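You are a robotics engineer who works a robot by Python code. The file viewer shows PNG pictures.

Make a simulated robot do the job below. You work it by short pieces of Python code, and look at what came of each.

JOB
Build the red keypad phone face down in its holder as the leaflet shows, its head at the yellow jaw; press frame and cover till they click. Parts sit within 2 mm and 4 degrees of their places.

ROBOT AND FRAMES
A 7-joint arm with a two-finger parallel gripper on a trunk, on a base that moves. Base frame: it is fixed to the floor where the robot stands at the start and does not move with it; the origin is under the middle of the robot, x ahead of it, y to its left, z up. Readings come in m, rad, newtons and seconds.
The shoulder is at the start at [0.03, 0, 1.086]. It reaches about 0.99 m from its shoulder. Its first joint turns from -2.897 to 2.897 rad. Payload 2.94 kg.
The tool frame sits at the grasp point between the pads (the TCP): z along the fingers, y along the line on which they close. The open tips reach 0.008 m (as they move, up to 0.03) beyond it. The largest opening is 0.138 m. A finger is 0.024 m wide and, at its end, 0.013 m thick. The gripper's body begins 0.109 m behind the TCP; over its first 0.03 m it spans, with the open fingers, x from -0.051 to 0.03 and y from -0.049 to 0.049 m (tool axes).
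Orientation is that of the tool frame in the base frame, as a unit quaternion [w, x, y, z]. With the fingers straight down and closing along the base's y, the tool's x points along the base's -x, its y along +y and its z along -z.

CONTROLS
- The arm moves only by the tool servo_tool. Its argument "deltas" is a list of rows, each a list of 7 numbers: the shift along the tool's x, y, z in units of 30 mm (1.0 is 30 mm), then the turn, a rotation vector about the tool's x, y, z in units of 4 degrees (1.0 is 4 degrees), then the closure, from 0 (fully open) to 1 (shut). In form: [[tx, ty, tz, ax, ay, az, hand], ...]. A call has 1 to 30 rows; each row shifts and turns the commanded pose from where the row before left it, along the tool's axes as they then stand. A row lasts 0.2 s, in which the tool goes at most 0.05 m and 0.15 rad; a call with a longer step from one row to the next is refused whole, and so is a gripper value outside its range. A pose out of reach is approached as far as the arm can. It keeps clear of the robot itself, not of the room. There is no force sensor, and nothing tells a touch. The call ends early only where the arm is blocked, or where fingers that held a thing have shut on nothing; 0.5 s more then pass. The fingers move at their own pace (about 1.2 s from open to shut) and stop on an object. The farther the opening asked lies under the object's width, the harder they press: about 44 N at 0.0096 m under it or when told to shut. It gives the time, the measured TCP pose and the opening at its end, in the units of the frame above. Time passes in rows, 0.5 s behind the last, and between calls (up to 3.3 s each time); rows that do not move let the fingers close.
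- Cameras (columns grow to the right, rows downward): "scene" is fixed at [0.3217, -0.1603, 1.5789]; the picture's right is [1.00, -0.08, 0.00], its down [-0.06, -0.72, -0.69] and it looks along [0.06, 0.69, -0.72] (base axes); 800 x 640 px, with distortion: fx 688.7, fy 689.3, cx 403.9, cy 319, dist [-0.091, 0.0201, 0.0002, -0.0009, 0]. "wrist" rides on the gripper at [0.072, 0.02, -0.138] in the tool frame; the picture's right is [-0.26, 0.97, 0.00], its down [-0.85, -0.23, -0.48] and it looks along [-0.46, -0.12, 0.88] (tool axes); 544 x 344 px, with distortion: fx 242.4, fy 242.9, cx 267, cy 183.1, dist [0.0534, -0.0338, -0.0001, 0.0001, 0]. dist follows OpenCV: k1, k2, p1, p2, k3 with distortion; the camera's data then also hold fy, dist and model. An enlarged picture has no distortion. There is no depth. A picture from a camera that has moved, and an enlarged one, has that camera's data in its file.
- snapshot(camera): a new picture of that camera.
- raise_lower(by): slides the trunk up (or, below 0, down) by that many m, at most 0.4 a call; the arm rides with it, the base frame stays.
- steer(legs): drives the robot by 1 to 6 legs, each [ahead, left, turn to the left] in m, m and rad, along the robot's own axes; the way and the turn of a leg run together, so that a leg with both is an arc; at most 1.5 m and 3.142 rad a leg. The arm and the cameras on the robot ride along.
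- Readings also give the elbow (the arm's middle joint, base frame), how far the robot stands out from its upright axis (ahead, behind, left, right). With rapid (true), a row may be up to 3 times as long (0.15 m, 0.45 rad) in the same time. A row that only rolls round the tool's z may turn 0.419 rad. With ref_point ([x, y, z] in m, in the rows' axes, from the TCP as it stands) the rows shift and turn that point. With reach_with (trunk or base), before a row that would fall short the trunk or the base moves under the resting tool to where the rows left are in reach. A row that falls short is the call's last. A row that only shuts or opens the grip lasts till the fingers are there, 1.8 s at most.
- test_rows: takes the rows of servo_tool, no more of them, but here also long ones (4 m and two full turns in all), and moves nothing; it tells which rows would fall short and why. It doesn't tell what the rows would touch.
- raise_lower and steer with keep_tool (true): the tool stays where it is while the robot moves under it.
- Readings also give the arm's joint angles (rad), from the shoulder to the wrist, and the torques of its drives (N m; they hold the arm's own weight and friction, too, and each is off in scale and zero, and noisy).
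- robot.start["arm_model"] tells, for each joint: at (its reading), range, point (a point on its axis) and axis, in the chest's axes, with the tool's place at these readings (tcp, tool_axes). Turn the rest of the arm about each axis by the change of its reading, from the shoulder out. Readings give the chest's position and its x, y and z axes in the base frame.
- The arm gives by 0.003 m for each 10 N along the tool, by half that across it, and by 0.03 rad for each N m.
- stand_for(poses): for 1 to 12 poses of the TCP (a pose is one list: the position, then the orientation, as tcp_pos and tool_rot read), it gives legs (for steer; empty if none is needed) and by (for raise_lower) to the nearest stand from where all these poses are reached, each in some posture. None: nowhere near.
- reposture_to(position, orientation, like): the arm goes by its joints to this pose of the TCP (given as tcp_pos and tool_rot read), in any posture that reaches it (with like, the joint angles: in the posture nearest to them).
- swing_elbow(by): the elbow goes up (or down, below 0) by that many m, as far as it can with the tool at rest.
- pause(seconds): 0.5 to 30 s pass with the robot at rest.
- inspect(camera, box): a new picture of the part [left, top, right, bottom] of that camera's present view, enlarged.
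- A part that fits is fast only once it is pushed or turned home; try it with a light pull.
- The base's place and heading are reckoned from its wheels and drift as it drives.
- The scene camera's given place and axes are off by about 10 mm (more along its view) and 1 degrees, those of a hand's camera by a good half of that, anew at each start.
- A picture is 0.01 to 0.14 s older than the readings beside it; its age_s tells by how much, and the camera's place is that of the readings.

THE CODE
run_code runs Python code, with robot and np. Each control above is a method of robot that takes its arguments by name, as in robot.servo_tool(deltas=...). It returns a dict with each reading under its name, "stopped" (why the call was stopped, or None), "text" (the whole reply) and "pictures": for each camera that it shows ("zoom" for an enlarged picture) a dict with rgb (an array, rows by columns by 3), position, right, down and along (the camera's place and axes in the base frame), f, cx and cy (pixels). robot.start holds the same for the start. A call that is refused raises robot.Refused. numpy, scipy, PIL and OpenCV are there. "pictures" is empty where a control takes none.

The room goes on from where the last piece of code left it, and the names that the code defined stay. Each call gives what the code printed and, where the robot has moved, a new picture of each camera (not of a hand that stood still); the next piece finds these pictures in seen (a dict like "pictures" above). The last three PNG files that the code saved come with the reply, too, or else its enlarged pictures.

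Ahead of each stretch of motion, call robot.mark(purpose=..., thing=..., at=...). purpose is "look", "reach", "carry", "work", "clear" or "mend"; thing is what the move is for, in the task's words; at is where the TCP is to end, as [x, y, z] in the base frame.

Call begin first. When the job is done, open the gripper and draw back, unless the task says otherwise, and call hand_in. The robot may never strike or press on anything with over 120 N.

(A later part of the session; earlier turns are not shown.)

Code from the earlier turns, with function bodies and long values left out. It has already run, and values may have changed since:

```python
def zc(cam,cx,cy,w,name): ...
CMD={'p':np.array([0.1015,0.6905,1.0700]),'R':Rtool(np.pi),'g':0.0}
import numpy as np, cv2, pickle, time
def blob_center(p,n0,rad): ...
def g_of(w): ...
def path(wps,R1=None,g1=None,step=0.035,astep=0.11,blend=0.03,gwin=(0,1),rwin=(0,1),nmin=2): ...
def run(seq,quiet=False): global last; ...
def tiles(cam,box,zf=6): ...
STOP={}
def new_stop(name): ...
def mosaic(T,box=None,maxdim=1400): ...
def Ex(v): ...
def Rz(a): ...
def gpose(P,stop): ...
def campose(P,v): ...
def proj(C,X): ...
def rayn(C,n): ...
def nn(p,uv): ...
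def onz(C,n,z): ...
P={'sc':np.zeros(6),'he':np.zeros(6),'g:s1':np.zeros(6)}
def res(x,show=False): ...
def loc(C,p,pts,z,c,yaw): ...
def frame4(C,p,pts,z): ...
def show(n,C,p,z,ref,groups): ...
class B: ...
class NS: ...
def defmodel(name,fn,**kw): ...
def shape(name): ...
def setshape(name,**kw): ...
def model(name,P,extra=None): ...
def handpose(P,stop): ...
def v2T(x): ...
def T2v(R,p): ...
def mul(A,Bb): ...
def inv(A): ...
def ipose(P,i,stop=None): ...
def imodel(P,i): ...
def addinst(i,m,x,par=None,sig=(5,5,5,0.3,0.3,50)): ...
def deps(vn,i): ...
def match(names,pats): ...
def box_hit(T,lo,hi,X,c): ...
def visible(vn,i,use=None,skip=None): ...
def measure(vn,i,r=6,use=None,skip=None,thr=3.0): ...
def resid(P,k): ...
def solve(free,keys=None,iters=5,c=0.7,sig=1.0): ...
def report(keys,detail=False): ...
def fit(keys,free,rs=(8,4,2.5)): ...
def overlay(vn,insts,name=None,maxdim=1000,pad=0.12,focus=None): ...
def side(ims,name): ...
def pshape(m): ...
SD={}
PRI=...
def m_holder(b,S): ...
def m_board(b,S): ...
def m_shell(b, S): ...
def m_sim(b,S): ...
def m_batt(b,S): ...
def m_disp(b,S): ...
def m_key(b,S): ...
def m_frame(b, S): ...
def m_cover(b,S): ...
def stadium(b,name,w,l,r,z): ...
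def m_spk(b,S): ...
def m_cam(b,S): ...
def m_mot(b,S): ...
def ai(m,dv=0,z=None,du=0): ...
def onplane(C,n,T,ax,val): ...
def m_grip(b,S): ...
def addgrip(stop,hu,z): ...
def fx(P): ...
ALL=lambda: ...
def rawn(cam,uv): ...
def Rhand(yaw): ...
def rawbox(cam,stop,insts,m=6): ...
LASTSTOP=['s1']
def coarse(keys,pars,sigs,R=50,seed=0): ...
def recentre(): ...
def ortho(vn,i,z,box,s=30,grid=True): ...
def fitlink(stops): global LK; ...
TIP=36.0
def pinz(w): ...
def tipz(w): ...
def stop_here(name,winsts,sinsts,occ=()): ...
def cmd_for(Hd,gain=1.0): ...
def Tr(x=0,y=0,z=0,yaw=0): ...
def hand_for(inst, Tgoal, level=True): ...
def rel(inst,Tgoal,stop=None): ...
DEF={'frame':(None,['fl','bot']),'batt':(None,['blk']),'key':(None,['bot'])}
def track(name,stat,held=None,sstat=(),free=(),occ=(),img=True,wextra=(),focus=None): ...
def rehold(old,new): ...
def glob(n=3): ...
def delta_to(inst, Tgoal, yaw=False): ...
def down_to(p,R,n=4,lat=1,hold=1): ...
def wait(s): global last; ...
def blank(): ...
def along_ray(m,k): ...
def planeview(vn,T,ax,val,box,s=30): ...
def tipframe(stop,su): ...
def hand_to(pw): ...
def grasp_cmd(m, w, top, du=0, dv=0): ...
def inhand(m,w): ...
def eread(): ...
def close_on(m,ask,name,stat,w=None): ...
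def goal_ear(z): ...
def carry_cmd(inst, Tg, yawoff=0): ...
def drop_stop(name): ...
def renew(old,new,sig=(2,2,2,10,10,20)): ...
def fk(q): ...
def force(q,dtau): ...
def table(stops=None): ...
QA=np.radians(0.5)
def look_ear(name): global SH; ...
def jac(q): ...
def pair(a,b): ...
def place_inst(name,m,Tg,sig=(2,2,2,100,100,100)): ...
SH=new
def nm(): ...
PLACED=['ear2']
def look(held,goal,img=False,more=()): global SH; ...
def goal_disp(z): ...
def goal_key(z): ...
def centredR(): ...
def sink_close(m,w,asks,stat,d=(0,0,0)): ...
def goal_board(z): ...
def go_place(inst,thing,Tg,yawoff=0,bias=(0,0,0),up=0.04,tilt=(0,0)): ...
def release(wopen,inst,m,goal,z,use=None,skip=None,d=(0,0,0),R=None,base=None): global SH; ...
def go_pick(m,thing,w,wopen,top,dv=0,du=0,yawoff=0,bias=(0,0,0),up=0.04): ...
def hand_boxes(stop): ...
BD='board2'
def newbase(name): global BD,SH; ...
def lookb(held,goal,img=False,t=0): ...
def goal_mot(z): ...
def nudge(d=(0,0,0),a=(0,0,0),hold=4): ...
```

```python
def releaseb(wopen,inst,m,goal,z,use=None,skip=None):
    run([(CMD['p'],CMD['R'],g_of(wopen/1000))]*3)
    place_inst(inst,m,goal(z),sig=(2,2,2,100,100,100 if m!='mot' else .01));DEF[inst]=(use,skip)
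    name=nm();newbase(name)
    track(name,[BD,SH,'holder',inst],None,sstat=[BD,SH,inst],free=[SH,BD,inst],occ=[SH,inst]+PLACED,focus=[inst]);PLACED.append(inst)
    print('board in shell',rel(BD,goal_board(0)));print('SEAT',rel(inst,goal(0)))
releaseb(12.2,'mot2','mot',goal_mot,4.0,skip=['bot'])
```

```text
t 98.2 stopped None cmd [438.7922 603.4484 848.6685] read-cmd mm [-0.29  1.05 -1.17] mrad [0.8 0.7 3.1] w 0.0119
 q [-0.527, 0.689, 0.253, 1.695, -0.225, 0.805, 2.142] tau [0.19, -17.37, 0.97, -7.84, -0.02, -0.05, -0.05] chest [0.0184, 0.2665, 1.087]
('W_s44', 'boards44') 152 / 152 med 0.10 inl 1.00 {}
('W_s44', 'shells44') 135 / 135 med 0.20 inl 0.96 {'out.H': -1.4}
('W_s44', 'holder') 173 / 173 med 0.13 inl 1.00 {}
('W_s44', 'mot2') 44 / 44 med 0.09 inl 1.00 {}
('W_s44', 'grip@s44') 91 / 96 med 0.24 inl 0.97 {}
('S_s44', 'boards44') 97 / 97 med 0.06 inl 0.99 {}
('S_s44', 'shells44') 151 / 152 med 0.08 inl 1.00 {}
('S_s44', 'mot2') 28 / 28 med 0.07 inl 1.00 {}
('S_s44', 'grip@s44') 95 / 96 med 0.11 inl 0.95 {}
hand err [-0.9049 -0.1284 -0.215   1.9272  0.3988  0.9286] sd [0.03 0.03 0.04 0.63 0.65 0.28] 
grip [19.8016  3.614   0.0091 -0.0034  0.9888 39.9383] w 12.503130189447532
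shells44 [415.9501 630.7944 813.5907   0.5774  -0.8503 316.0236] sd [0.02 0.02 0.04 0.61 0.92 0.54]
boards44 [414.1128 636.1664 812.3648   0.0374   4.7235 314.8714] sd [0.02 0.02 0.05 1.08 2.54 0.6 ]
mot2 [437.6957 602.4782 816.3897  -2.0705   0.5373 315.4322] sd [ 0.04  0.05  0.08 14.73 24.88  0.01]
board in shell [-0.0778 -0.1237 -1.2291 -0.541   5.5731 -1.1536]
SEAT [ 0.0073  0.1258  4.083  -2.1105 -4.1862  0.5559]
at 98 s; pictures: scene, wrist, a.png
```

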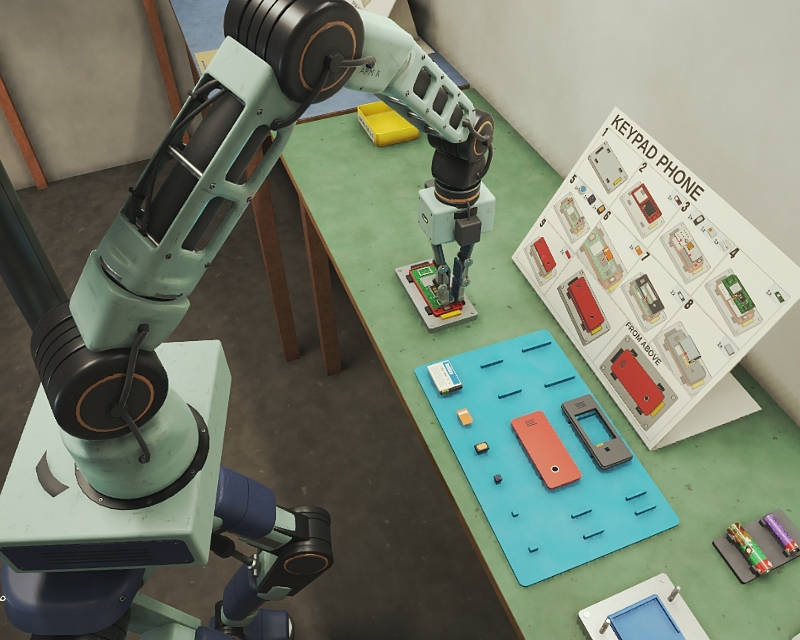

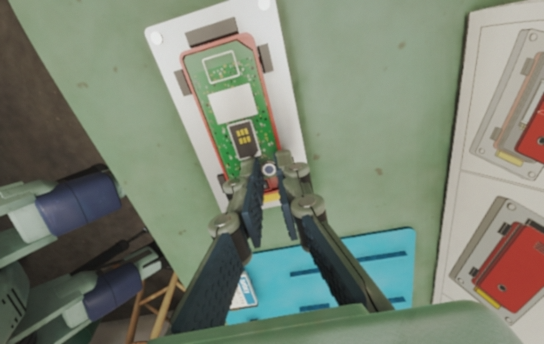

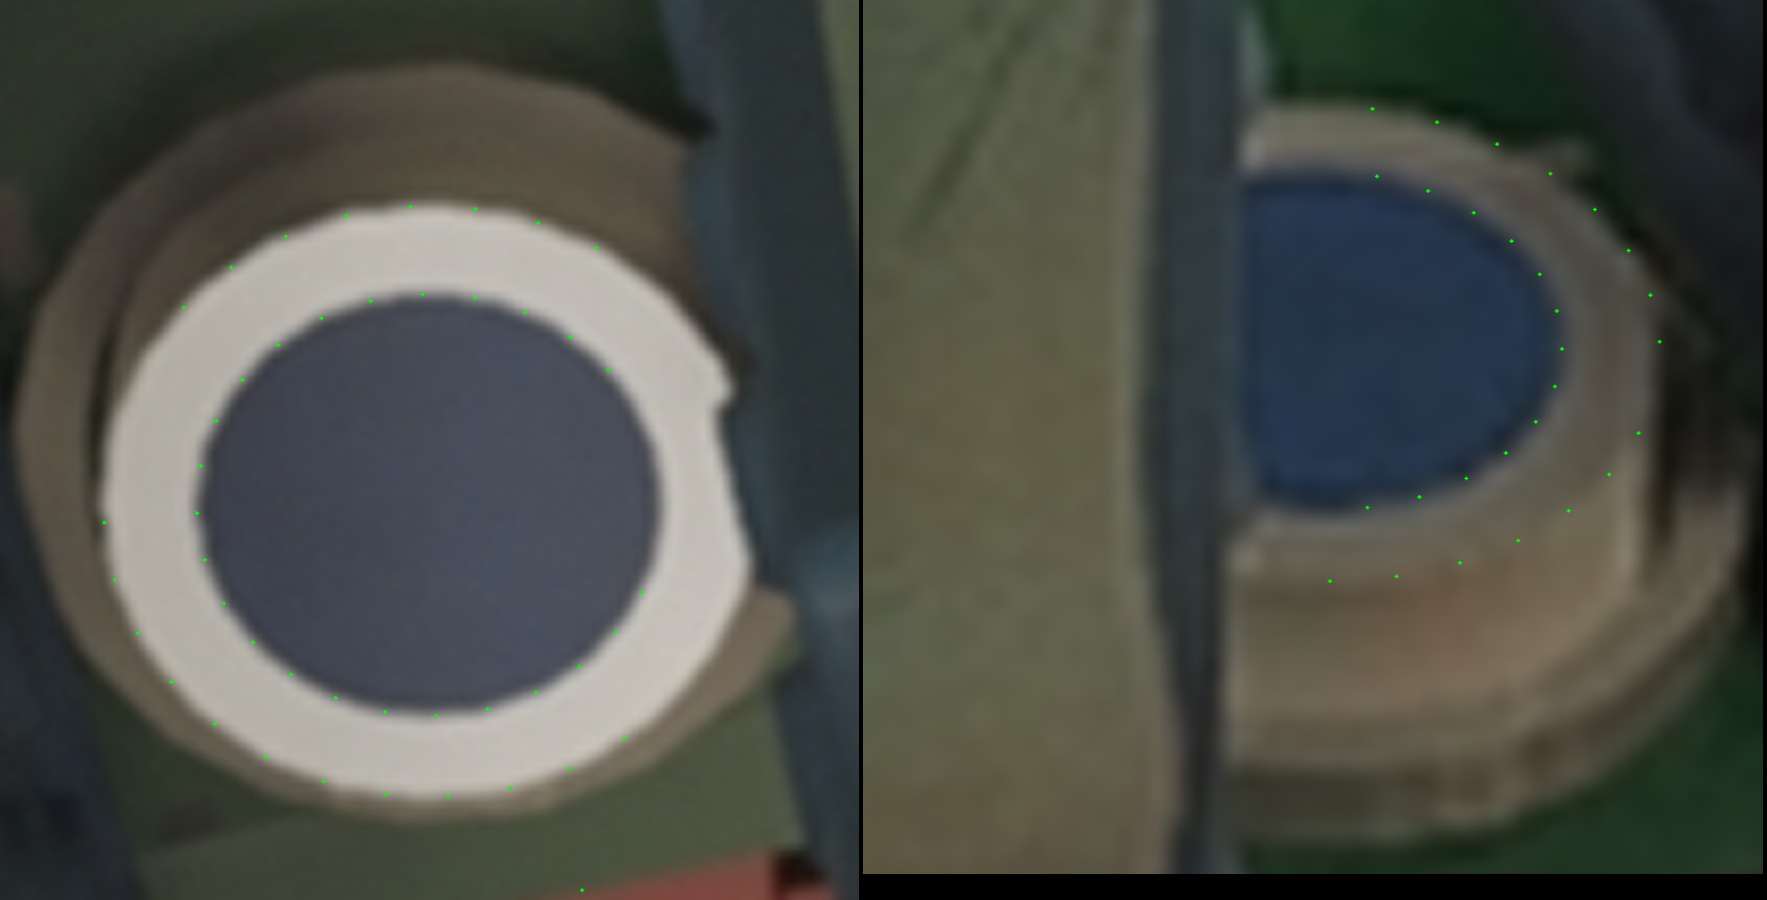

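```python
r=go_pick('cam','camera module',8.4,16.5,1.0,bias=(-0.5,0.35,0.3),up=0.035)
ks=track(nm(),['cam','spk','cover'],None,img=False);print(inhand('cam',8.4));blank();table([LASTSTOP[0]])
```

```text
21
t 102.5 stopped None cmd [463.5894 278.1316 840.8092] read-cmd mm [ 2.81  0.97 -0.51] mrad [-1.5 -2.4  3.1] w 0.0158
 q [0.141, 0.496, 0.202, 2.084, -0.18, 0.578, 1.47] tau [0.14, -14.36, 0.37, -6.66, -0.03, -0.11, -0.03] chest [0.0184, 0.2665, 1.0868]
('W_s45', 'cam') 51 / 52 med 0.31 inl 0.82 {'out.H': -0.9, 'out.L': 1.3}
('W_s45', 'spk') 52 / 52 med 0.38 inl 0.69 {'out.H': -1.4, 'out.L': 1.7}
('W_s45', 'cover') 163 / 163 med 0.26 inl 1.00 {'out.H': -0.8}
('W_s45', 'grip@s45') 95 / 96 med 0.27 inl 0.99 {}
('S_s45', 'grip@s45') 96 / 96 med 0.22 inl 1.00 {}
hand err [ 1.1641  0.6738  0.6589 -1.9323 -1.8952  2.1729] sd [0.02 0.02 0.05 0.51 0.56 0.25] 
grip [21.7943  3.1821 -0.0067  0.0151  1.0017 39.9313] w 16.48854898184843
[-1.7054  0.2245  0.6425  1.8792  0.5827 -0.9724]
 s45 cmd [463.59 278.13 840.81] [  0.5   0.7 287.9] act [464.75 278.81 841.47] [ -1.9  -0.6 290.1] | camrd [-10.1   2.4  -6. ] fk-vis [-0.28 -0.76 -1.63] [-0.4  2.  -0.4] [0.0184, 0.2665, 1.0868]
at 103 s; pictures: scene, wrist, a.png
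```

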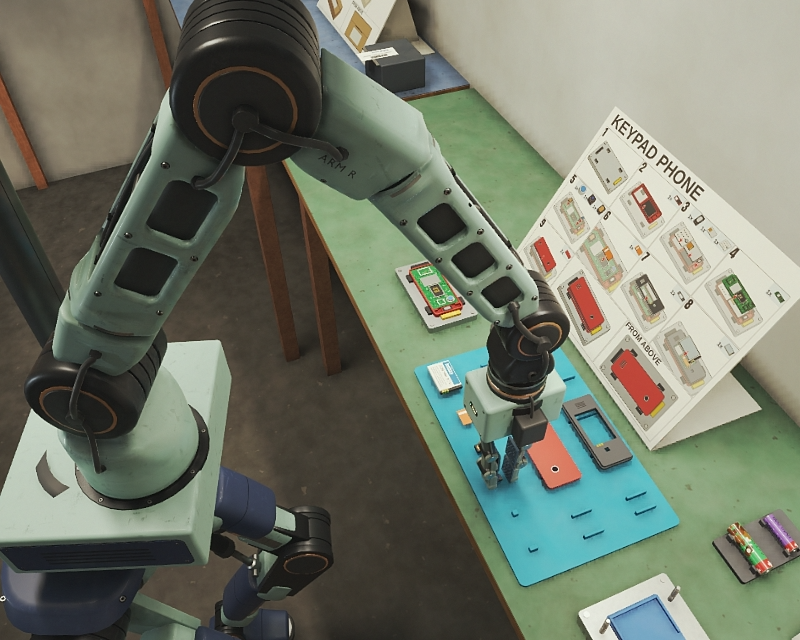

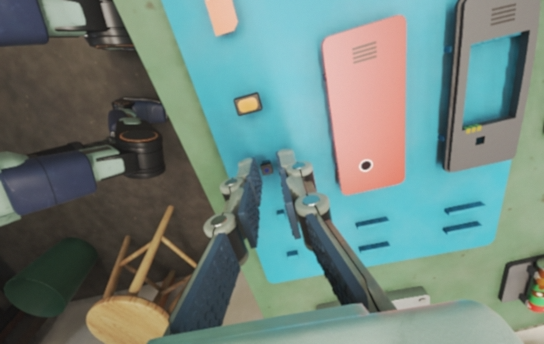

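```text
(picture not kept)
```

```python
ks=sink_close('cam',8.4,[12.2,8.7,5.2],['spk','cover'],d=(-2,0,-1))
```

```text
t 104.6 stopped None cmd [461.5894 278.1316 839.8092] read-cmd mm [ 2.41  0.67 -0.01] mrad [ 0.1 -1.3  2.1] w 0.0084
 q [0.141, 0.494, 0.202, 2.091, -0.182, 0.571, 1.471] tau [0.36, -13.82, 0.34, -6.78, -0.03, -0.1, -0.05] chest [0.0184, 0.2665, 1.0868]
('W_s46', 'spk') 52 / 52 med 0.39 inl 0.69 {'out.H': -1.2, 'out.L': 1.7}
('W_s46', 'cover') 186 / 186 med 0.33 inl 0.87 {'out.H': -0.9, 'out.L': -1.7}
('W_s46', 'cam@h') 38 / 38 med 0.16 inl 1.00 {'out.H': -0.9}
('W_s46', 'grip@s46') 95 / 96 med 0.21 inl 0.97 {}
('S_s46', 'cam@h') 6 / 6 med 0.15 inl 0.83 {}
('S_s46', 'grip@s46') 96 / 96 med 0.18 inl 0.99 {}
hand err [ 1.0329  0.8455  0.6577 -0.1093 -1.4456  1.3002] sd [0.02 0.02 0.06 0.53 0.58 0.25] 
grip [17.8151  4.0241 -0.0084 -0.0008  0.987  39.9603] w 8.530156628041922
cam@h [  0.1063  -0.4715 -29.8274 -13.8644 -10.4447   1.4501] sd [ 0.04  0.06  0.14 14.12 30.44 12.71]
in hand [  0.1063  -0.4715   2.1129 -13.8644 -10.4447   1.4501]
moved [ -0.162    0.0808   0.4717 -15.7475 -11.6969   2.523 ]
at 105 s; pictures: scene, wrist, a.png
```

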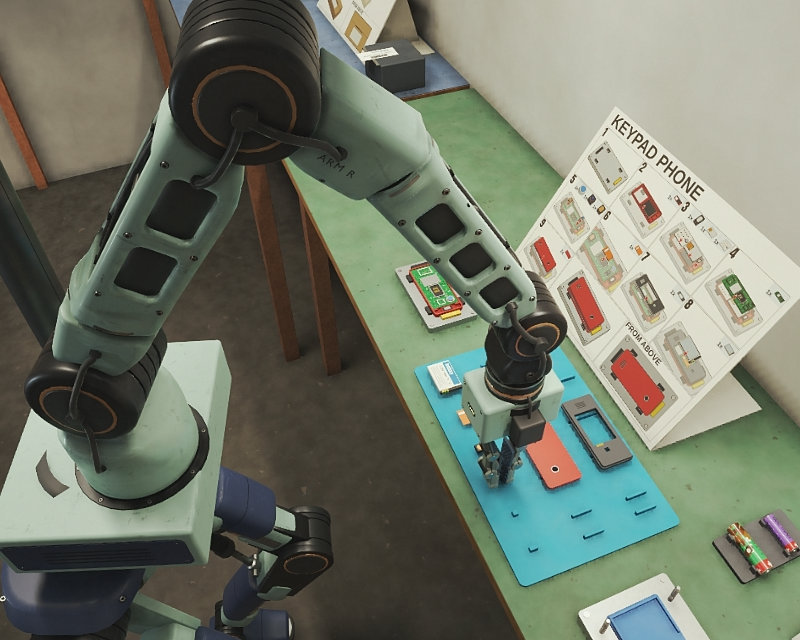

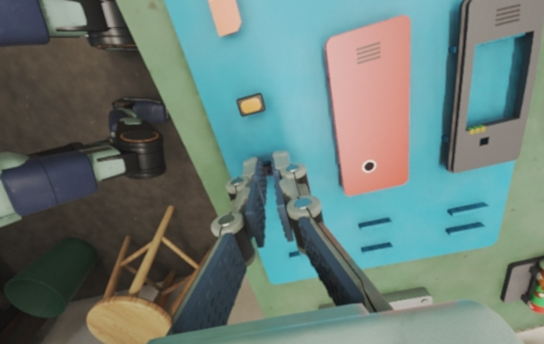

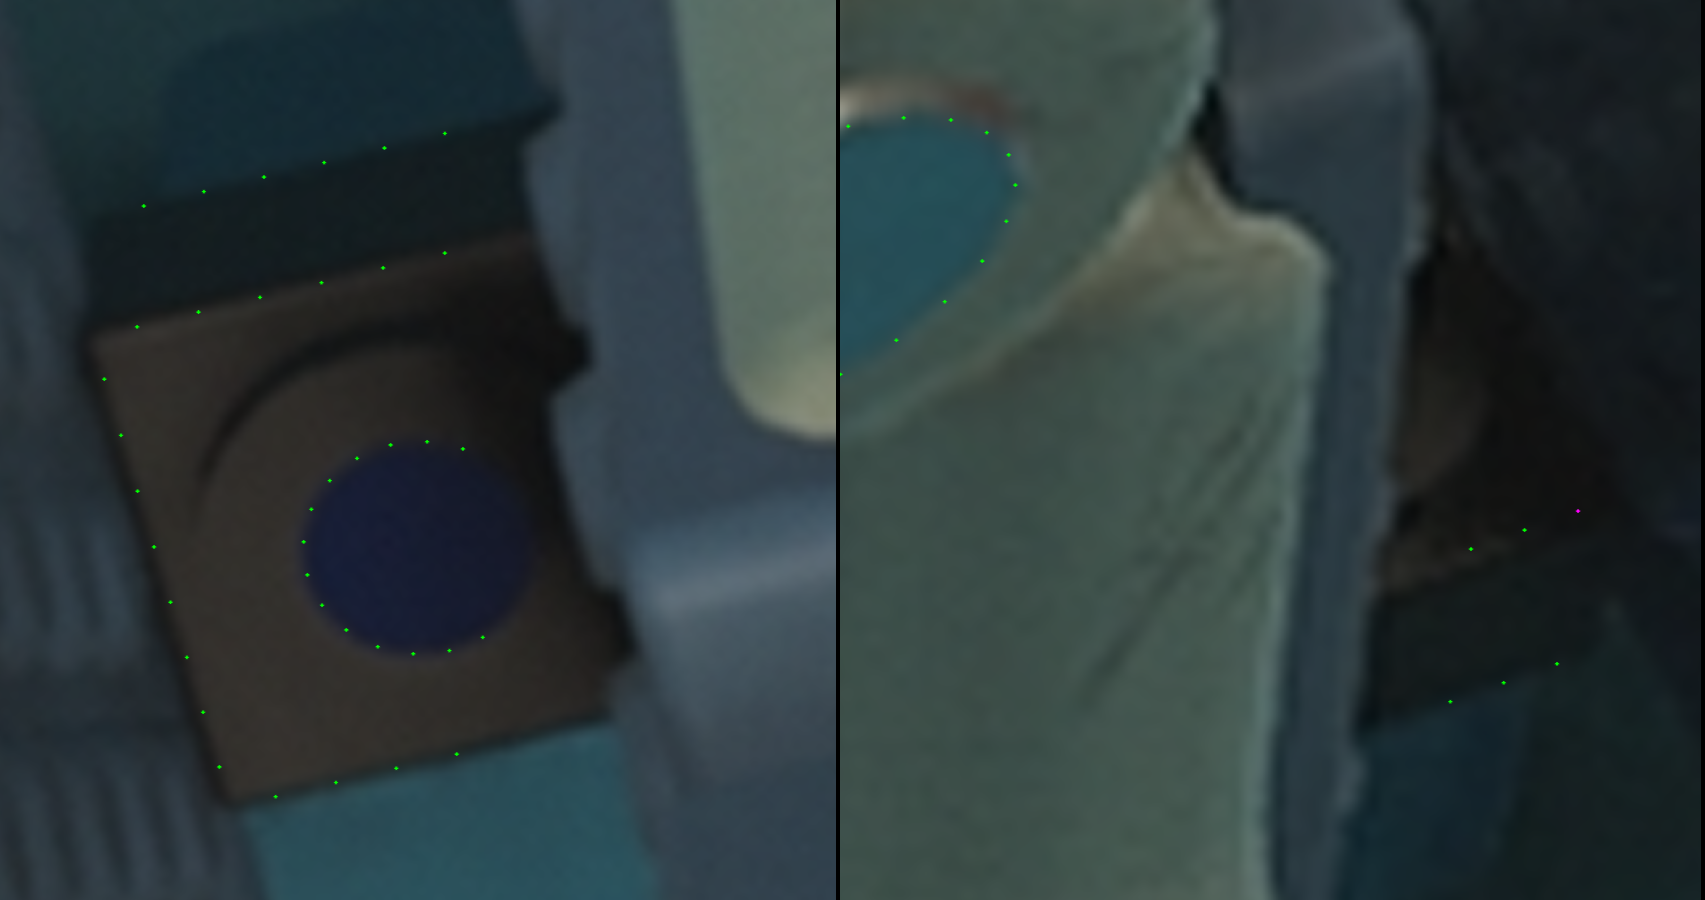

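```python
def goal_cam(z): S=shape('board');return mul(ipose(P,BD),Tr(S['cu'],S['cv'],z))
r=go_place('cam@h','camera module',goal_cam(2.1+7.0),bias=(-0.2,-0.45,-0.3))
addinst('cam@h2','cam',P['p:cam@h'],par='hand',sig=(1,1,1,40,40,8))
lookb('cam@h2',goal_cam,img=True,t=4.6)
```

```text
22
t 109.1 stopped None cmd [422.4969 598.284  851.6097] read-cmd mm [ 0.3   1.02 -0.51] mrad [ 3.4 -5.9  0.1] w 0.0084
 q [-0.532, 0.641, 0.257, 1.773, -0.225, 0.754, 2.162] tau [0.16, -16.97, 0.98, -7.82, -0.02, -0.06, -0.04] chest [0.0193, 0.2662, 1.0866]
('W_s47', 'boards47') 202 / 202 med 0.24 inl 1.00 {}
('W_s47', 'shells47') 165 / 165 med 0.21 inl 0.98 {'out.H': -1.6}
('W_s47', 'holder') 192 / 192 med 0.13 inl 1.00 {}
('W_s47', 'cam@h2') 38 / 38 med 0.19 inl 0.89 {'out.H': -1.1}
('W_s47', 'grip@s47') 91 / 96 med 0.19 inl 0.98 {}
('S_s47', 'cam@h2') 11 / 12 med 0.31 inl 0.91 {}
('S_s47', 'boards47') 50 / 57 med 0.08 inl 0.96 {}
('S_s47', 'shells47') 150 / 151 med 0.08 inl 1.00 {}
('S_s47', 'grip@s47') 93 / 96 med 0.15 inl 0.94 {}
hand err [ 0.1274  1.2119  0.7015  2.1292 -4.7883 -0.2271] sd [0.03 0.03 0.03 0.55 0.59 0.24] 
grip [17.7989  4.0466 -0.0048 -0.0061  0.9976 39.9357] w 8.497798387954873
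cam@h2 [  0.0692  -0.4422 -29.6908  -5.2057  -8.0125   1.4332] sd [ 0.04  0.06  0.12 14.38 25.63  7.19]
shells47 [415.9469 630.7752 813.6068   0.4578  -0.9381 315.9704] sd [0.02 0.02 0.04 0.68 0.95 0.48]
boards47 [414.1137 636.1644 812.3854  -0.0985   4.7313 315.2055] sd [0.02 0.02 0.05 1.19 3.24 0.54]
board in shell [-0.0689 -0.1084 -1.224  -0.557   5.669  -0.7659]
REL [  0.9049   1.5417  10.2168  -4.0308 -17.2889  -0.353 ] bottom [0.98 1.52 5.62] tip0 over board 7.95
need (world) [-0.49 -1.76]
 s47 cmd [422.5  598.28 851.61] [  0.5   0.7 313.7] act [422.62 599.5  852.31] [  1.1  -4.5 313.4] | camrd [-7.8  4.7 -9.5] fk-vis [-0.48 -0.63 -1.46] [-2.3  2.7  1.9] [0.0193, 0.2662, 1.0866]
at 109 s; pictures: scene, wrist, a.png
```

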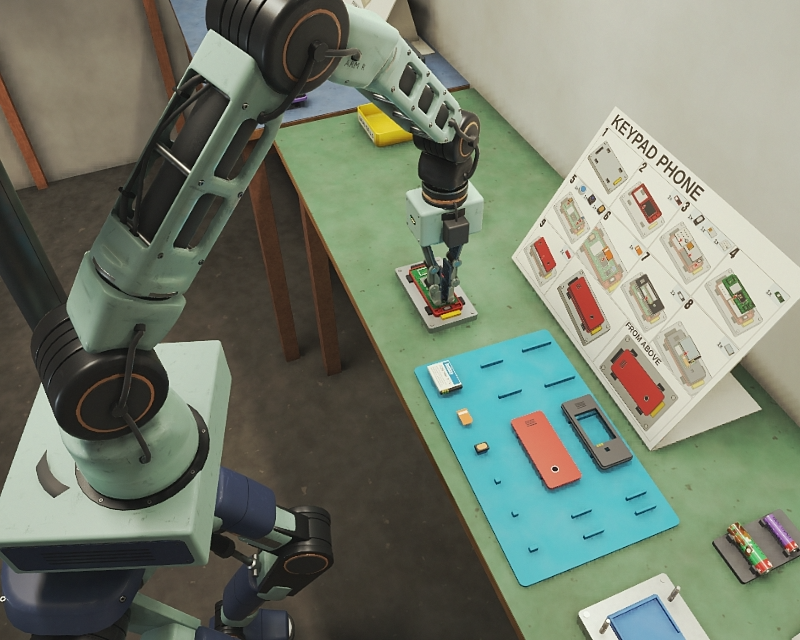

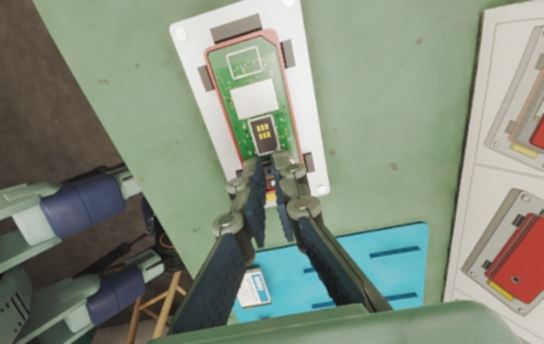

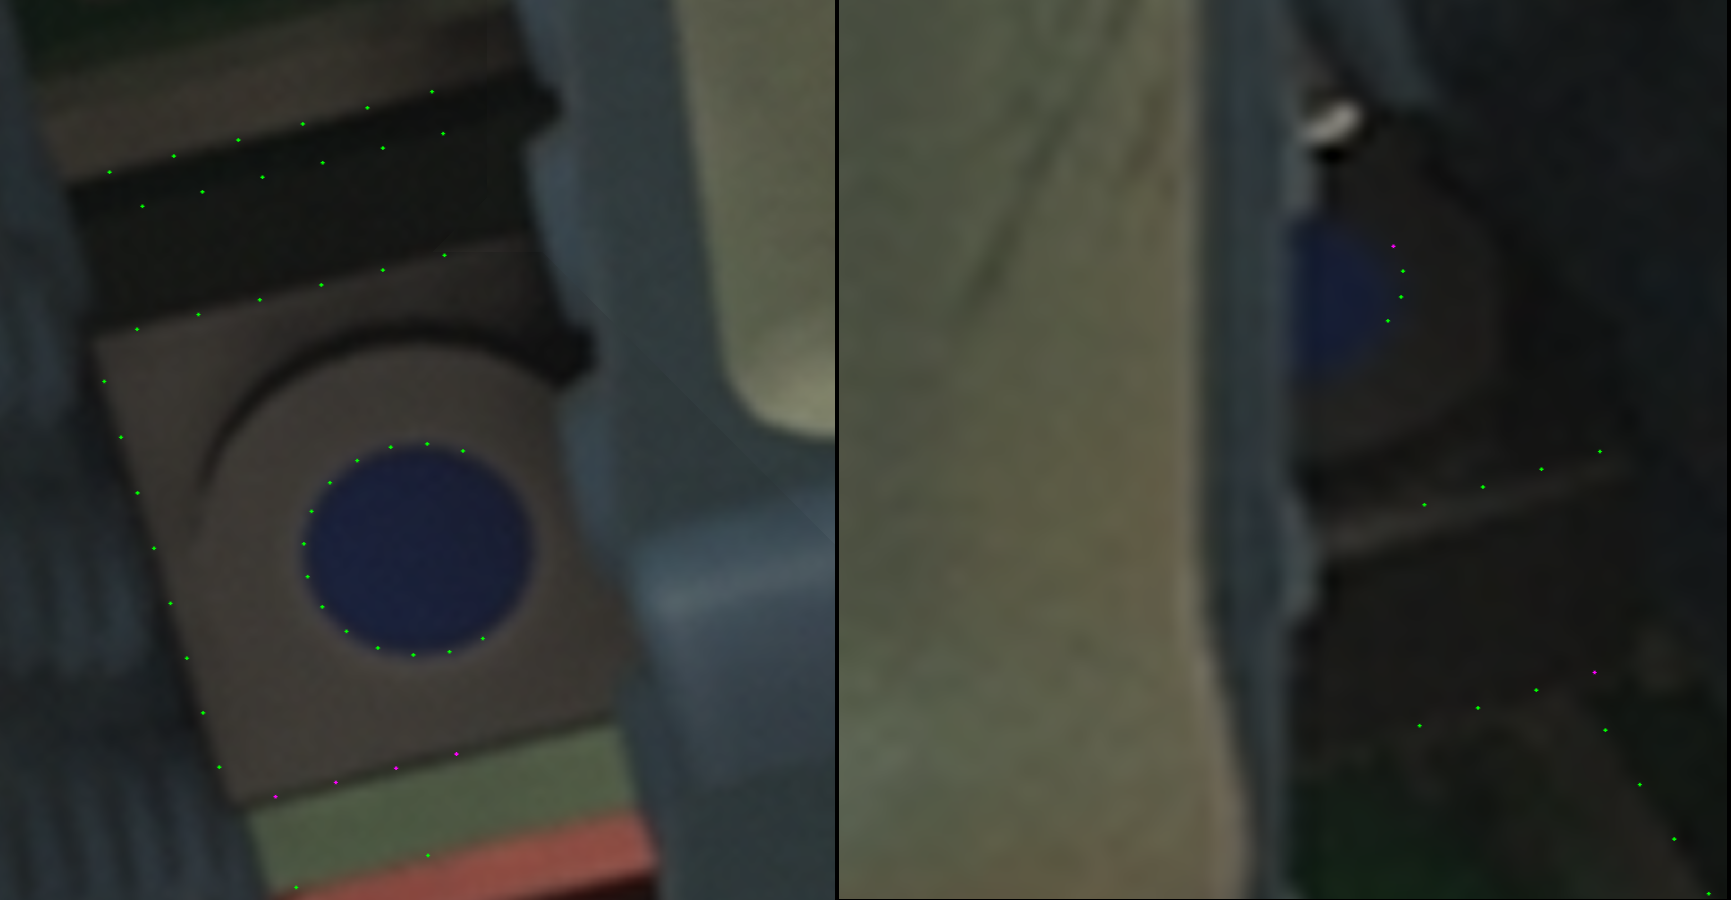

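```python
r=nudge((-1,-2,-2),(1,-3,0))
lookb('cam@h2',goal_cam,t=4.6);pair('s47','s48')
```

```text
t 110.2 stopped None cmd [421.4969 596.284  849.6097] read-cmd mm [ 0.7   0.92 -0.41] mrad [-3.8 -1.9  1.5] w 0.0084
 q [-0.545, 0.625, 0.243, 1.81, -0.241, 0.707, 2.182] tau [0.14, -16.18, 0.84, -7.94, -0.05, -0.11, -0.02] chest [0.0193, 0.2662, 1.0866]
('W_s48', 'boards48') 206 / 206 med 0.15 inl 1.00 {}
('W_s48', 'shells48') 165 / 165 med 0.23 inl 1.00 {}
('W_s48', 'holder') 192 / 192 med 0.14 inl 1.00 {}
('W_s48', 'cam@h2') 38 / 38 med 0.14 inl 0.89 {'out.H': -1.1}
('W_s48', 'grip@s48') 90 / 96 med 0.21 inl 0.99 {}
('S_s48', 'cam@h2') 17 / 17 med 0.43 inl 0.82 {}
('S_s48', 'boards48') 40 / 43 med 0.15 inl 1.00 {}
('S_s48', 'shells48') 151 / 151 med 0.06 inl 1.00 {}
('S_s48', 'grip@s48') 95 / 96 med 0.11 inl 0.98 {}
hand err [-0.4043  0.6263 -0.0424 -2.652  -1.7293  1.049 ] sd [0.03 0.03 0.03 0.52 0.59 0.24] 
grip [17.7984  4.0725  0.0024 -0.0063  0.9896 39.9193] w 8.49680786925385
cam@h2 [  0.0603  -0.5035 -29.8188  -5.3749 -11.9402   1.9023] sd [ 0.03  0.04  0.09 10.35 20.42  6.61]
shells48 [415.9602 630.805  813.5234   0.2748  -0.9709 316.2987] sd [0.02 0.02 0.05 0.68 0.94 0.46]
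boards48 [414.3474 636.1566 812.3228  -0.4578   3.5232 316.6156] sd [0.02 0.02 0.05 1.33 3.34 0.53]
board in shell [ 0.1307 -0.2125 -1.2022 -0.7323  4.4942  0.3167]
REL [ -0.8159  -0.4783   7.4073  -5.8433 -46.8194  -1.4448] bottom [-0.6  -0.51  2.81] tip0 over board 5.28
need (world) [0.4  0.66]
 s48 cmd [421.5  596.28 849.61] [  2.2 -30.5 312.3] act [421.09 596.91 849.57] [ -0.9 -31.4 313.4] | camrd [-8.8  2.6 -8.7] fk-vis [ 1.   -0.87 -0.67] [-0.9 -0.6 -0.9] [0.0193, 0.2662, 1.0866]
s47 s48 [ -7.  -9.  -8.  21.  -9. -27.  11.] dcmd [-1. -2. -2.] dact [ -1.53  -2.59  -2.74   6.41 -26.11  -0.1 ] res0 [ 0.71  0.06  0.34  1.11 -1.91 -0.73]
at 110 s; pictures: scene, wrist, a.png
```

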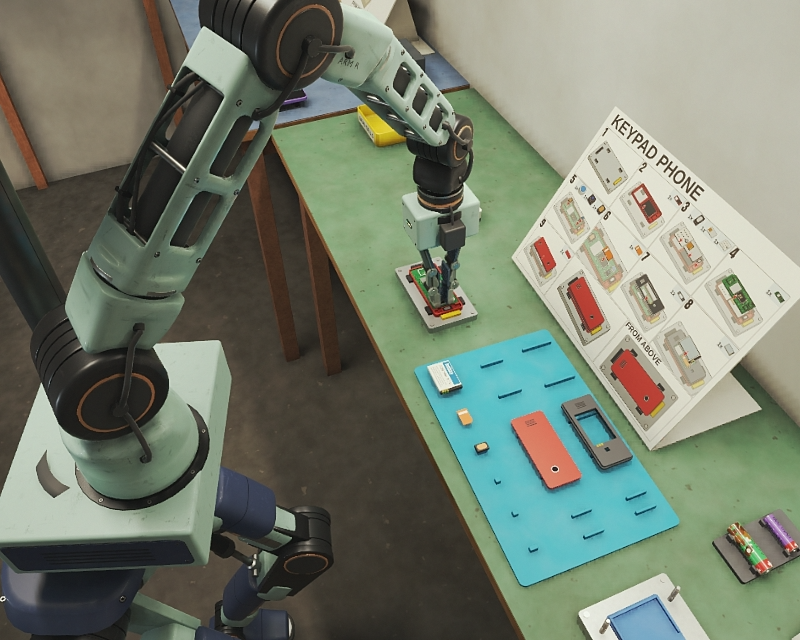

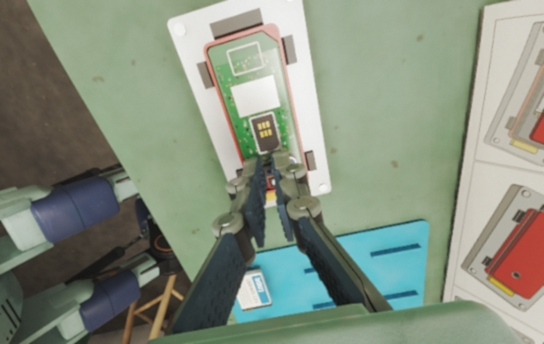

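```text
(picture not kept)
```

```python
r=nudge((1,1,1),(-1,2,0))
lookb('cam@h2',goal_cam,t=4.6);pair('s48','s49')
```

```text
t 111.3 stopped None cmd [422.4969 597.284  850.6097] read-cmd mm [0.1  1.22 0.29] mrad [ 3.  -0.5  3.2] w 0.0084
 q [-0.538, 0.637, 0.25, 1.784, -0.23, 0.738, 2.168] tau [0.25, -16.87, 0.87, -7.53, -0.06, -0.12, -0.05] chest [0.0193, 0.2662, 1.0866]
('W_s49', 'boards49') 205 / 205 med 0.14 inl 1.00 {}
('W_s49', 'shells49') 166 / 166 med 0.23 inl 0.99 {'out.H': -1.0}
('W_s49', 'holder') 192 / 192 med 0.10 inl 1.00 {}
('W_s49', 'cam@h2') 38 / 38 med 0.12 inl 0.89 {'out.H': -1.2}
('W_s49', 'grip@s49') 90 / 96 med 0.20 inl 0.97 {}
('S_s49', 'cam@h2') 12 / 12 med 0.51 inl 0.83 {}
('S_s49', 'boards49') 50 / 52 med 0.12 inl 0.92 {}
('S_s49', 'shells49') 151 / 151 med 0.06 inl 1.00 {}
('S_s49', 'grip@s49') 95 / 96 med 0.15 inl 0.99 {}
hand err [-0.0701  0.6377 -0.0033  1.367  -0.4797  1.3704] sd [0.03 0.03 0.03 0.54 0.58 0.24] 
grip [17.8036  4.0473 -0.0044 -0.0081  0.9939 39.9388] w 8.507116850065074
cam@h2 [  0.0536  -0.515  -29.8466  -4.3401 -14.1443   2.5788] sd [ 0.02  0.03  0.07  8.56 17.43  6.13]
shells49 [415.9599 630.8067 813.533    0.1218  -1.0454 316.2513] sd [0.02 0.02 0.04 0.67 0.94 0.47]
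boards49 [414.3476 636.1496 812.3253  -0.2311   3.1166 316.2463] sd [0.02 0.02 0.05 1.2  3.22 0.53]
board in shell [ 0.1281 -0.2208 -1.2085 -0.3528  4.162  -0.0051]
REL [  0.2082   0.027    8.4175  -6.2738 -29.5334  -0.1217] bottom [ 0.34 -0.    3.82] tip0 over board 6.31
need (world) [-0.34 -0.11]
 s49 cmd [422.5  597.28 850.61] [ -3.3 -11.4 312.2] act [422.43 597.92 850.61] [ -2.1 -12.3 313.6] | camrd [-9.   2.7 -7.6] fk-vis [ 0.41  0.32 -0.69] [ 1.  -0.3  0.7] [0.0193, 0.2662, 1.0866]
s48 s49 [  4.   7.   4. -15.   6.  18.  -8.] dcmd [1. 1. 1.] dact [ 1.33  1.01  1.04 -7.08 17.76  0.17] res0 [-0.01  0.46 -0.01  0.97  0.31  0.5 ]
at 111 s; pictures: scene, wrist, a.png
```

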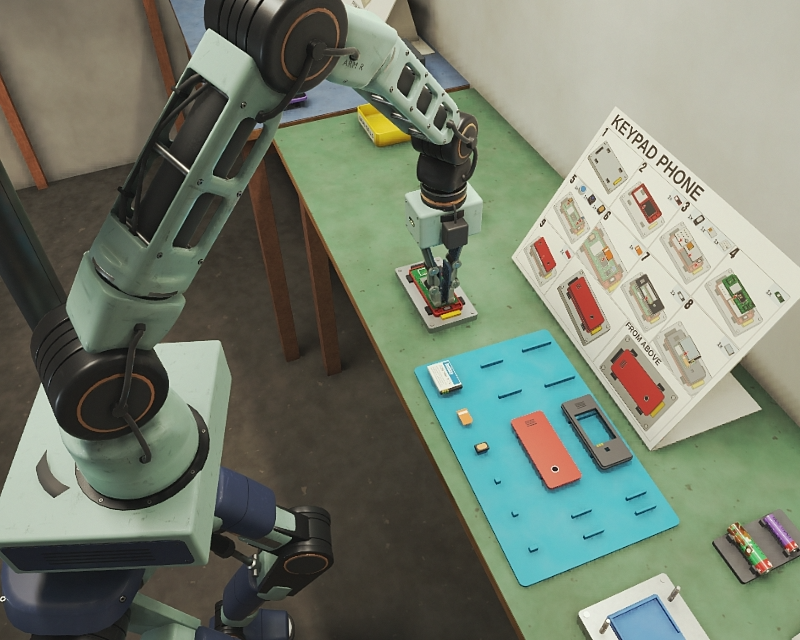

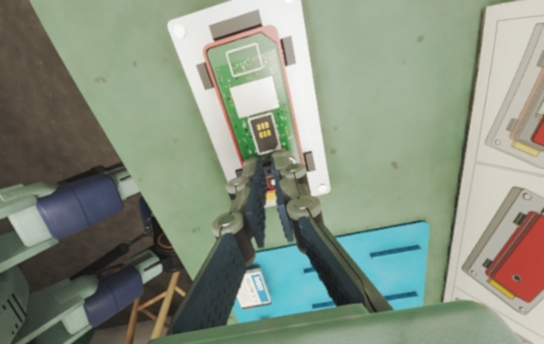

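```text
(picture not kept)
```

```python
def releaseb(wopen,inst,m,goal,z,use=None,skip=None,a=None):
    seq=[];R=CMD['R']
    if a is not None: R=Ex(np.array(a)*QA)@centredR();seq=down_to(CMD['p'],R,1,1,hold=3)
    run(seq+[(CMD['p'],R,g_of(wopen/1000))]*3)
    place_inst(inst,m,goal(z),sig=(2,2,2,100,100,100 if m!='mot' else .01));DEF[inst]=(use,skip)
    name=nm();newbase(name)
    track(name,[BD,SH,'holder',inst],None,sstat=[BD,SH,inst],free=[SH,BD,inst],occ=[SH,inst]+PLACED,focus=[inst]);PLACED.append(inst)
    print('board in shell',rel(BD,goal_board(0)));print('SEAT',rel(inst,goal(0)))
releaseb(12.2,'cam2','cam',goal_cam,4.6,skip=['bot'],a=(0,1,0))
```

```text
t 112.8 stopped None cmd [422.4969 597.284  850.6097] read-cmd mm [ 1.4   0.32 -1.41] mrad [1.2 0.5 1.4] w 0.0119
 q [-0.529, 0.639, 0.255, 1.78, -0.225, 0.745, 2.159] tau [0.12, -16.79, 0.87, -7.59, 0.01, -0.07, -0.04] chest [0.0193, 0.2662, 1.0866]
('W_s50', 'boards50') 219 / 219 med 0.18 inl 1.00 {}
('W_s50', 'shells50') 171 / 171 med 0.23 inl 0.99 {}
('W_s50', 'holder') 189 / 189 med 0.13 inl 1.00 {}
('W_s50', 'cam2') 42 / 42 med 0.13 inl 1.00 {}
('W_s50', 'grip@s50') 91 / 96 med 0.24 inl 0.96 {}
('S_s50', 'boards50') 42 / 43 med 0.12 inl 0.90 {'cam.F': -1.6}
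('S_s50', 'shells50') 137 / 137 med 0.07 inl 1.00 {}
('S_s50', 'cam2') 18 / 27 med 0.32 inl 0.72 {'lens': 1.1}
('S_s50', 'grip@s50') 91 / 96 med 0.14 inl 0.97 {}
hand err [ 0.1201 -0.4188  0.0337  0.1666 -0.4941  1.5907] sd [0.03 0.03 0.03 0.54 0.6  0.24] 
grip [19.7736  3.5821 -0.0075 -0.0096  1.0124 39.9335] w 12.447120809381325
shells50 [415.9627 630.8083 813.6183   0.222   -1.0908 316.4919] sd [0.02 0.02 0.04 0.67 0.95 0.48]
boards50 [414.3514 636.1515 812.3993  -0.028    5.0921 316.5924] sd [0.02 0.02 0.05 1.28 3.35 0.5 ]
cam2 [423.1696 596.5855 813.9629 -80.8258  -8.417  330.708 ] sd [ 0.04  0.06  0.1  22.44 28.66 15.31]
board in shell [ 0.1304 -0.2209 -1.2205 -0.2498  6.1829  0.0999]
SEAT [  0.0802  -0.8915   1.5425 -80.8685 -13.5145  13.91  ]
at 113 s; pictures: scene, wrist, a.png
```

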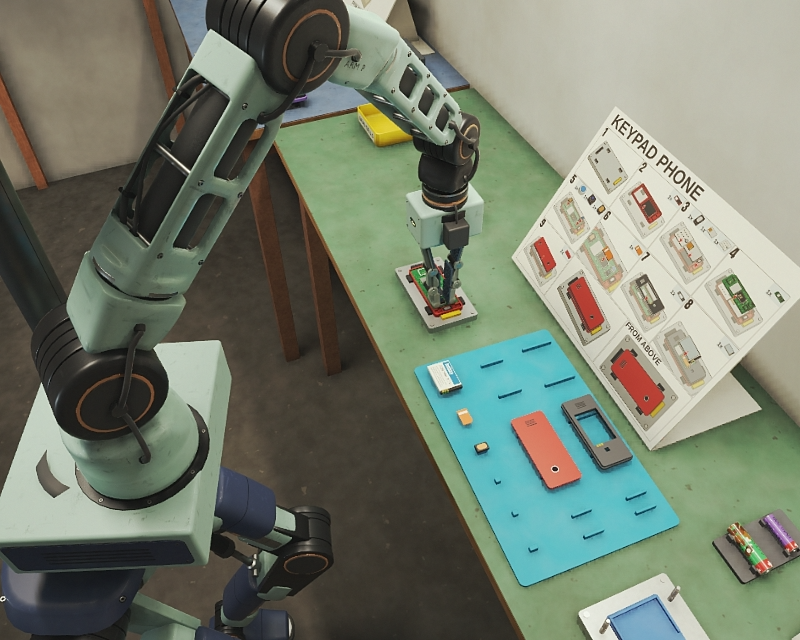

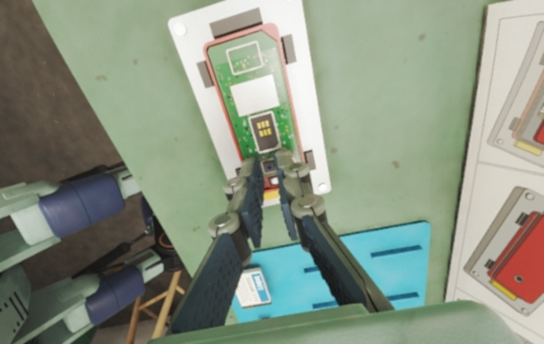

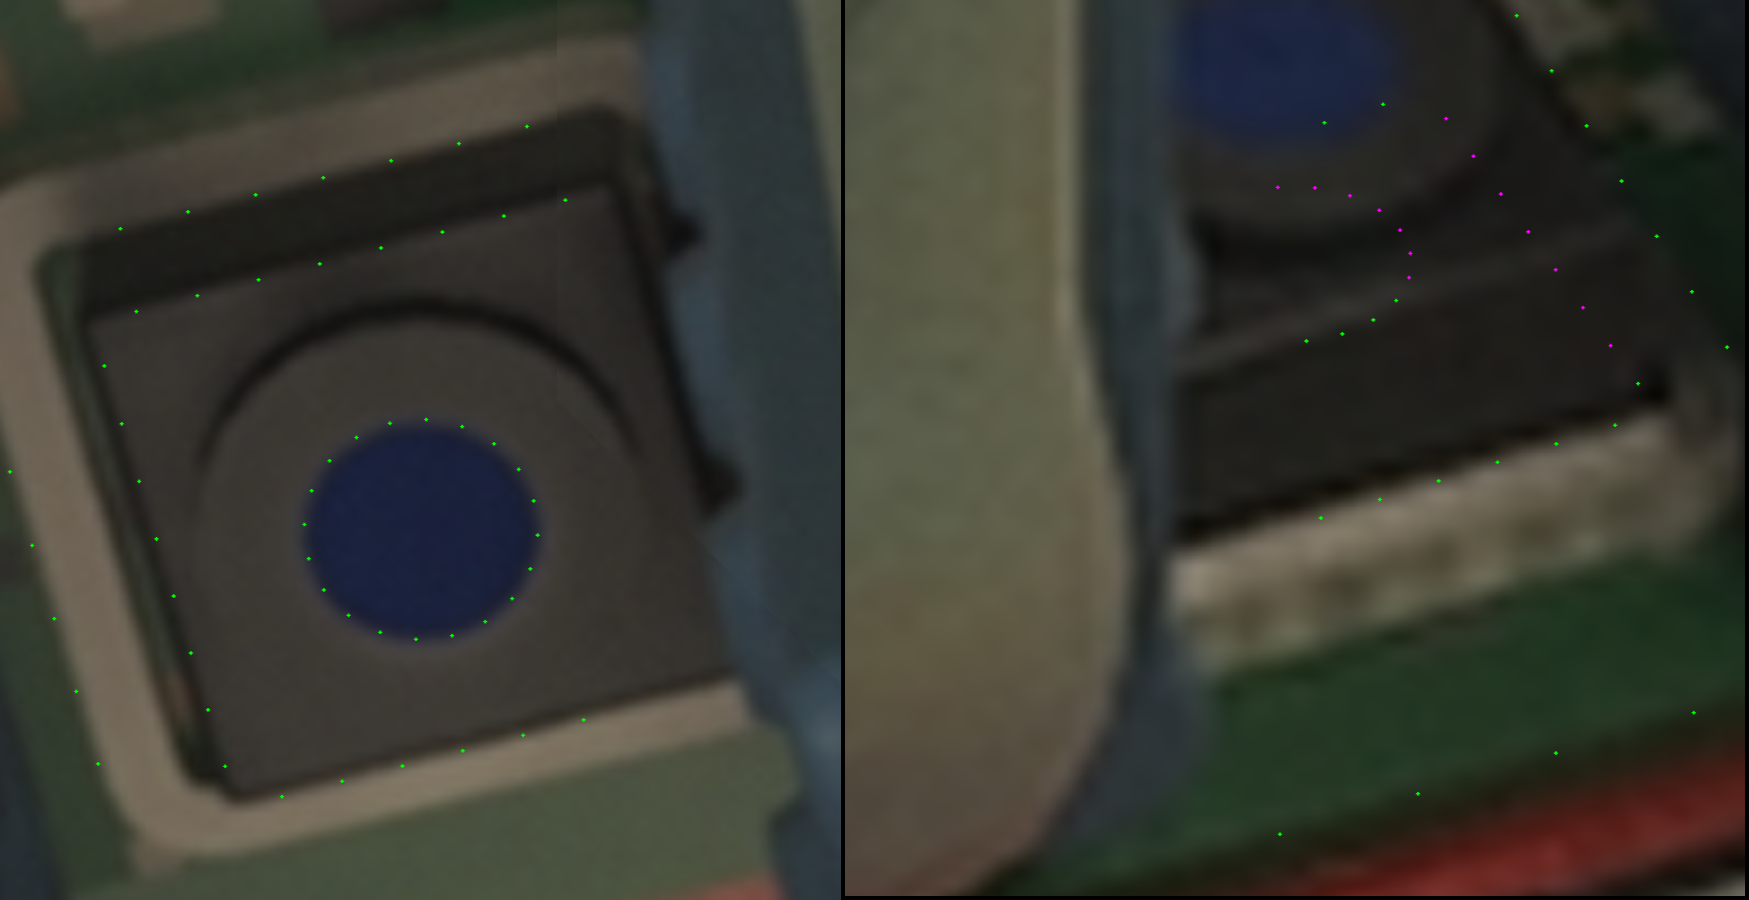

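```python
x=T2v(*mul(goal_cam(4.6),Tr(0.3,0.2)));P['p:cam2'][:]=x;PRI['p:cam2'][0][:]=x
ks=[('W_s50','cam2'),('S_s50','cam2')];fit(ks,['p:cam2'],rs=(2.5,2,2));report(ks);print(rel('cam2',goal_cam(0)),SD['p:cam2'])
side([overlay(v,['cam2'],maxdim=500,pad=.3) for v in ('W_s50','S_s50')],'a.png')
```

```text
('W_s50', 'cam2') 42 / 42 med 0.18 inl 1.00 {}
('S_s50', 'cam2') 26 / 26 med 0.29 inl 1.00 {}
[  0.3852   0.3823   4.4273 -40.6607 -55.6099  25.108 ] [ 0.0336  0.047   0.0889 19.8629 25.4065 15.1971]
at 113 s; pictures: a.png
```

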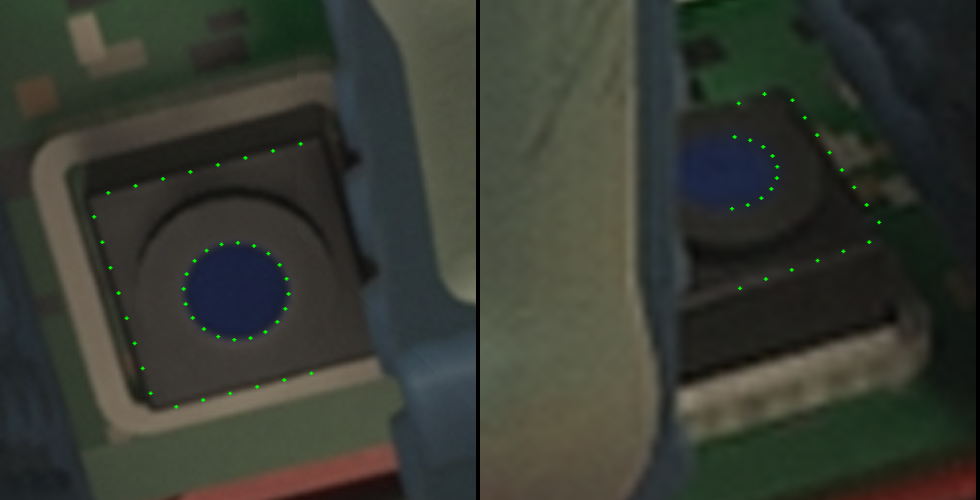

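```python
r=go_pick('spk','speaker',18,26,1.6,bias=(0.5,0.4,0.4),up=0.035)
ks=track(nm(),['spk','sim','cover'],None,img=False);print(inhand('spk',18));table([LASTSTOP[0]])
z=zc('scene',445,300,50,'a.png')
```

```text
21
t 117.1 stopped None cmd [448.2741 325.8676 841.7533] read-cmd mm [0.13 1.43 0.25] mrad [ 0.1 -3.6 -1.9] w 0.026
 q [0.033, 0.469, 0.213, 2.128, -0.182, 0.559, 1.595] tau [0.32, -13.79, 0.45, -6.47, -0.04, -0.09, -0.05] chest [0.0193, 0.2662, 1.0867]
('W_s51', 'spk') 61 / 62 med 0.40 inl 0.89 {'bot.F': 0.8, 'out.L': 1.5}
('W_s51', 'sim') 56 / 56 med 0.24 inl 1.00 {}
('W_s51', 'cover') 193 / 193 med 0.22 inl 0.91 {'out.F': -1.7}
('W_s51', 'grip@s51') 92 / 96 med 0.22 inl 0.99 {}
('S_s51', 'grip@s51') 96 / 96 med 0.17 inl 1.00 {}
hand err [-0.336   0.9628  0.7583  1.2258 -3.4702 -2.1647] sd [0.02 0.02 0.05 0.52 0.43 0.2 ] 
grip [26.8083  2.4023 -0.0074  0.0106  0.9993 39.9856] w 26.51668351354781
[ 0.5467 -0.7994  1.2405 -0.6905  2.9926  3.3637]
 s51 cmd [448.27 325.87 841.75] [  0.5   0.7 290.1] act [447.94 326.83 842.51] [  0.7  -3.  287.9] | camrd [-9.8  2.9 -7. ] fk-vis [ 0.54 -0.89 -1.  ] [-1.6 -0.1 -0.4] [0.0193, 0.2662, 1.0867]
at 117 s; pictures: scene, wrist, a.png
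```

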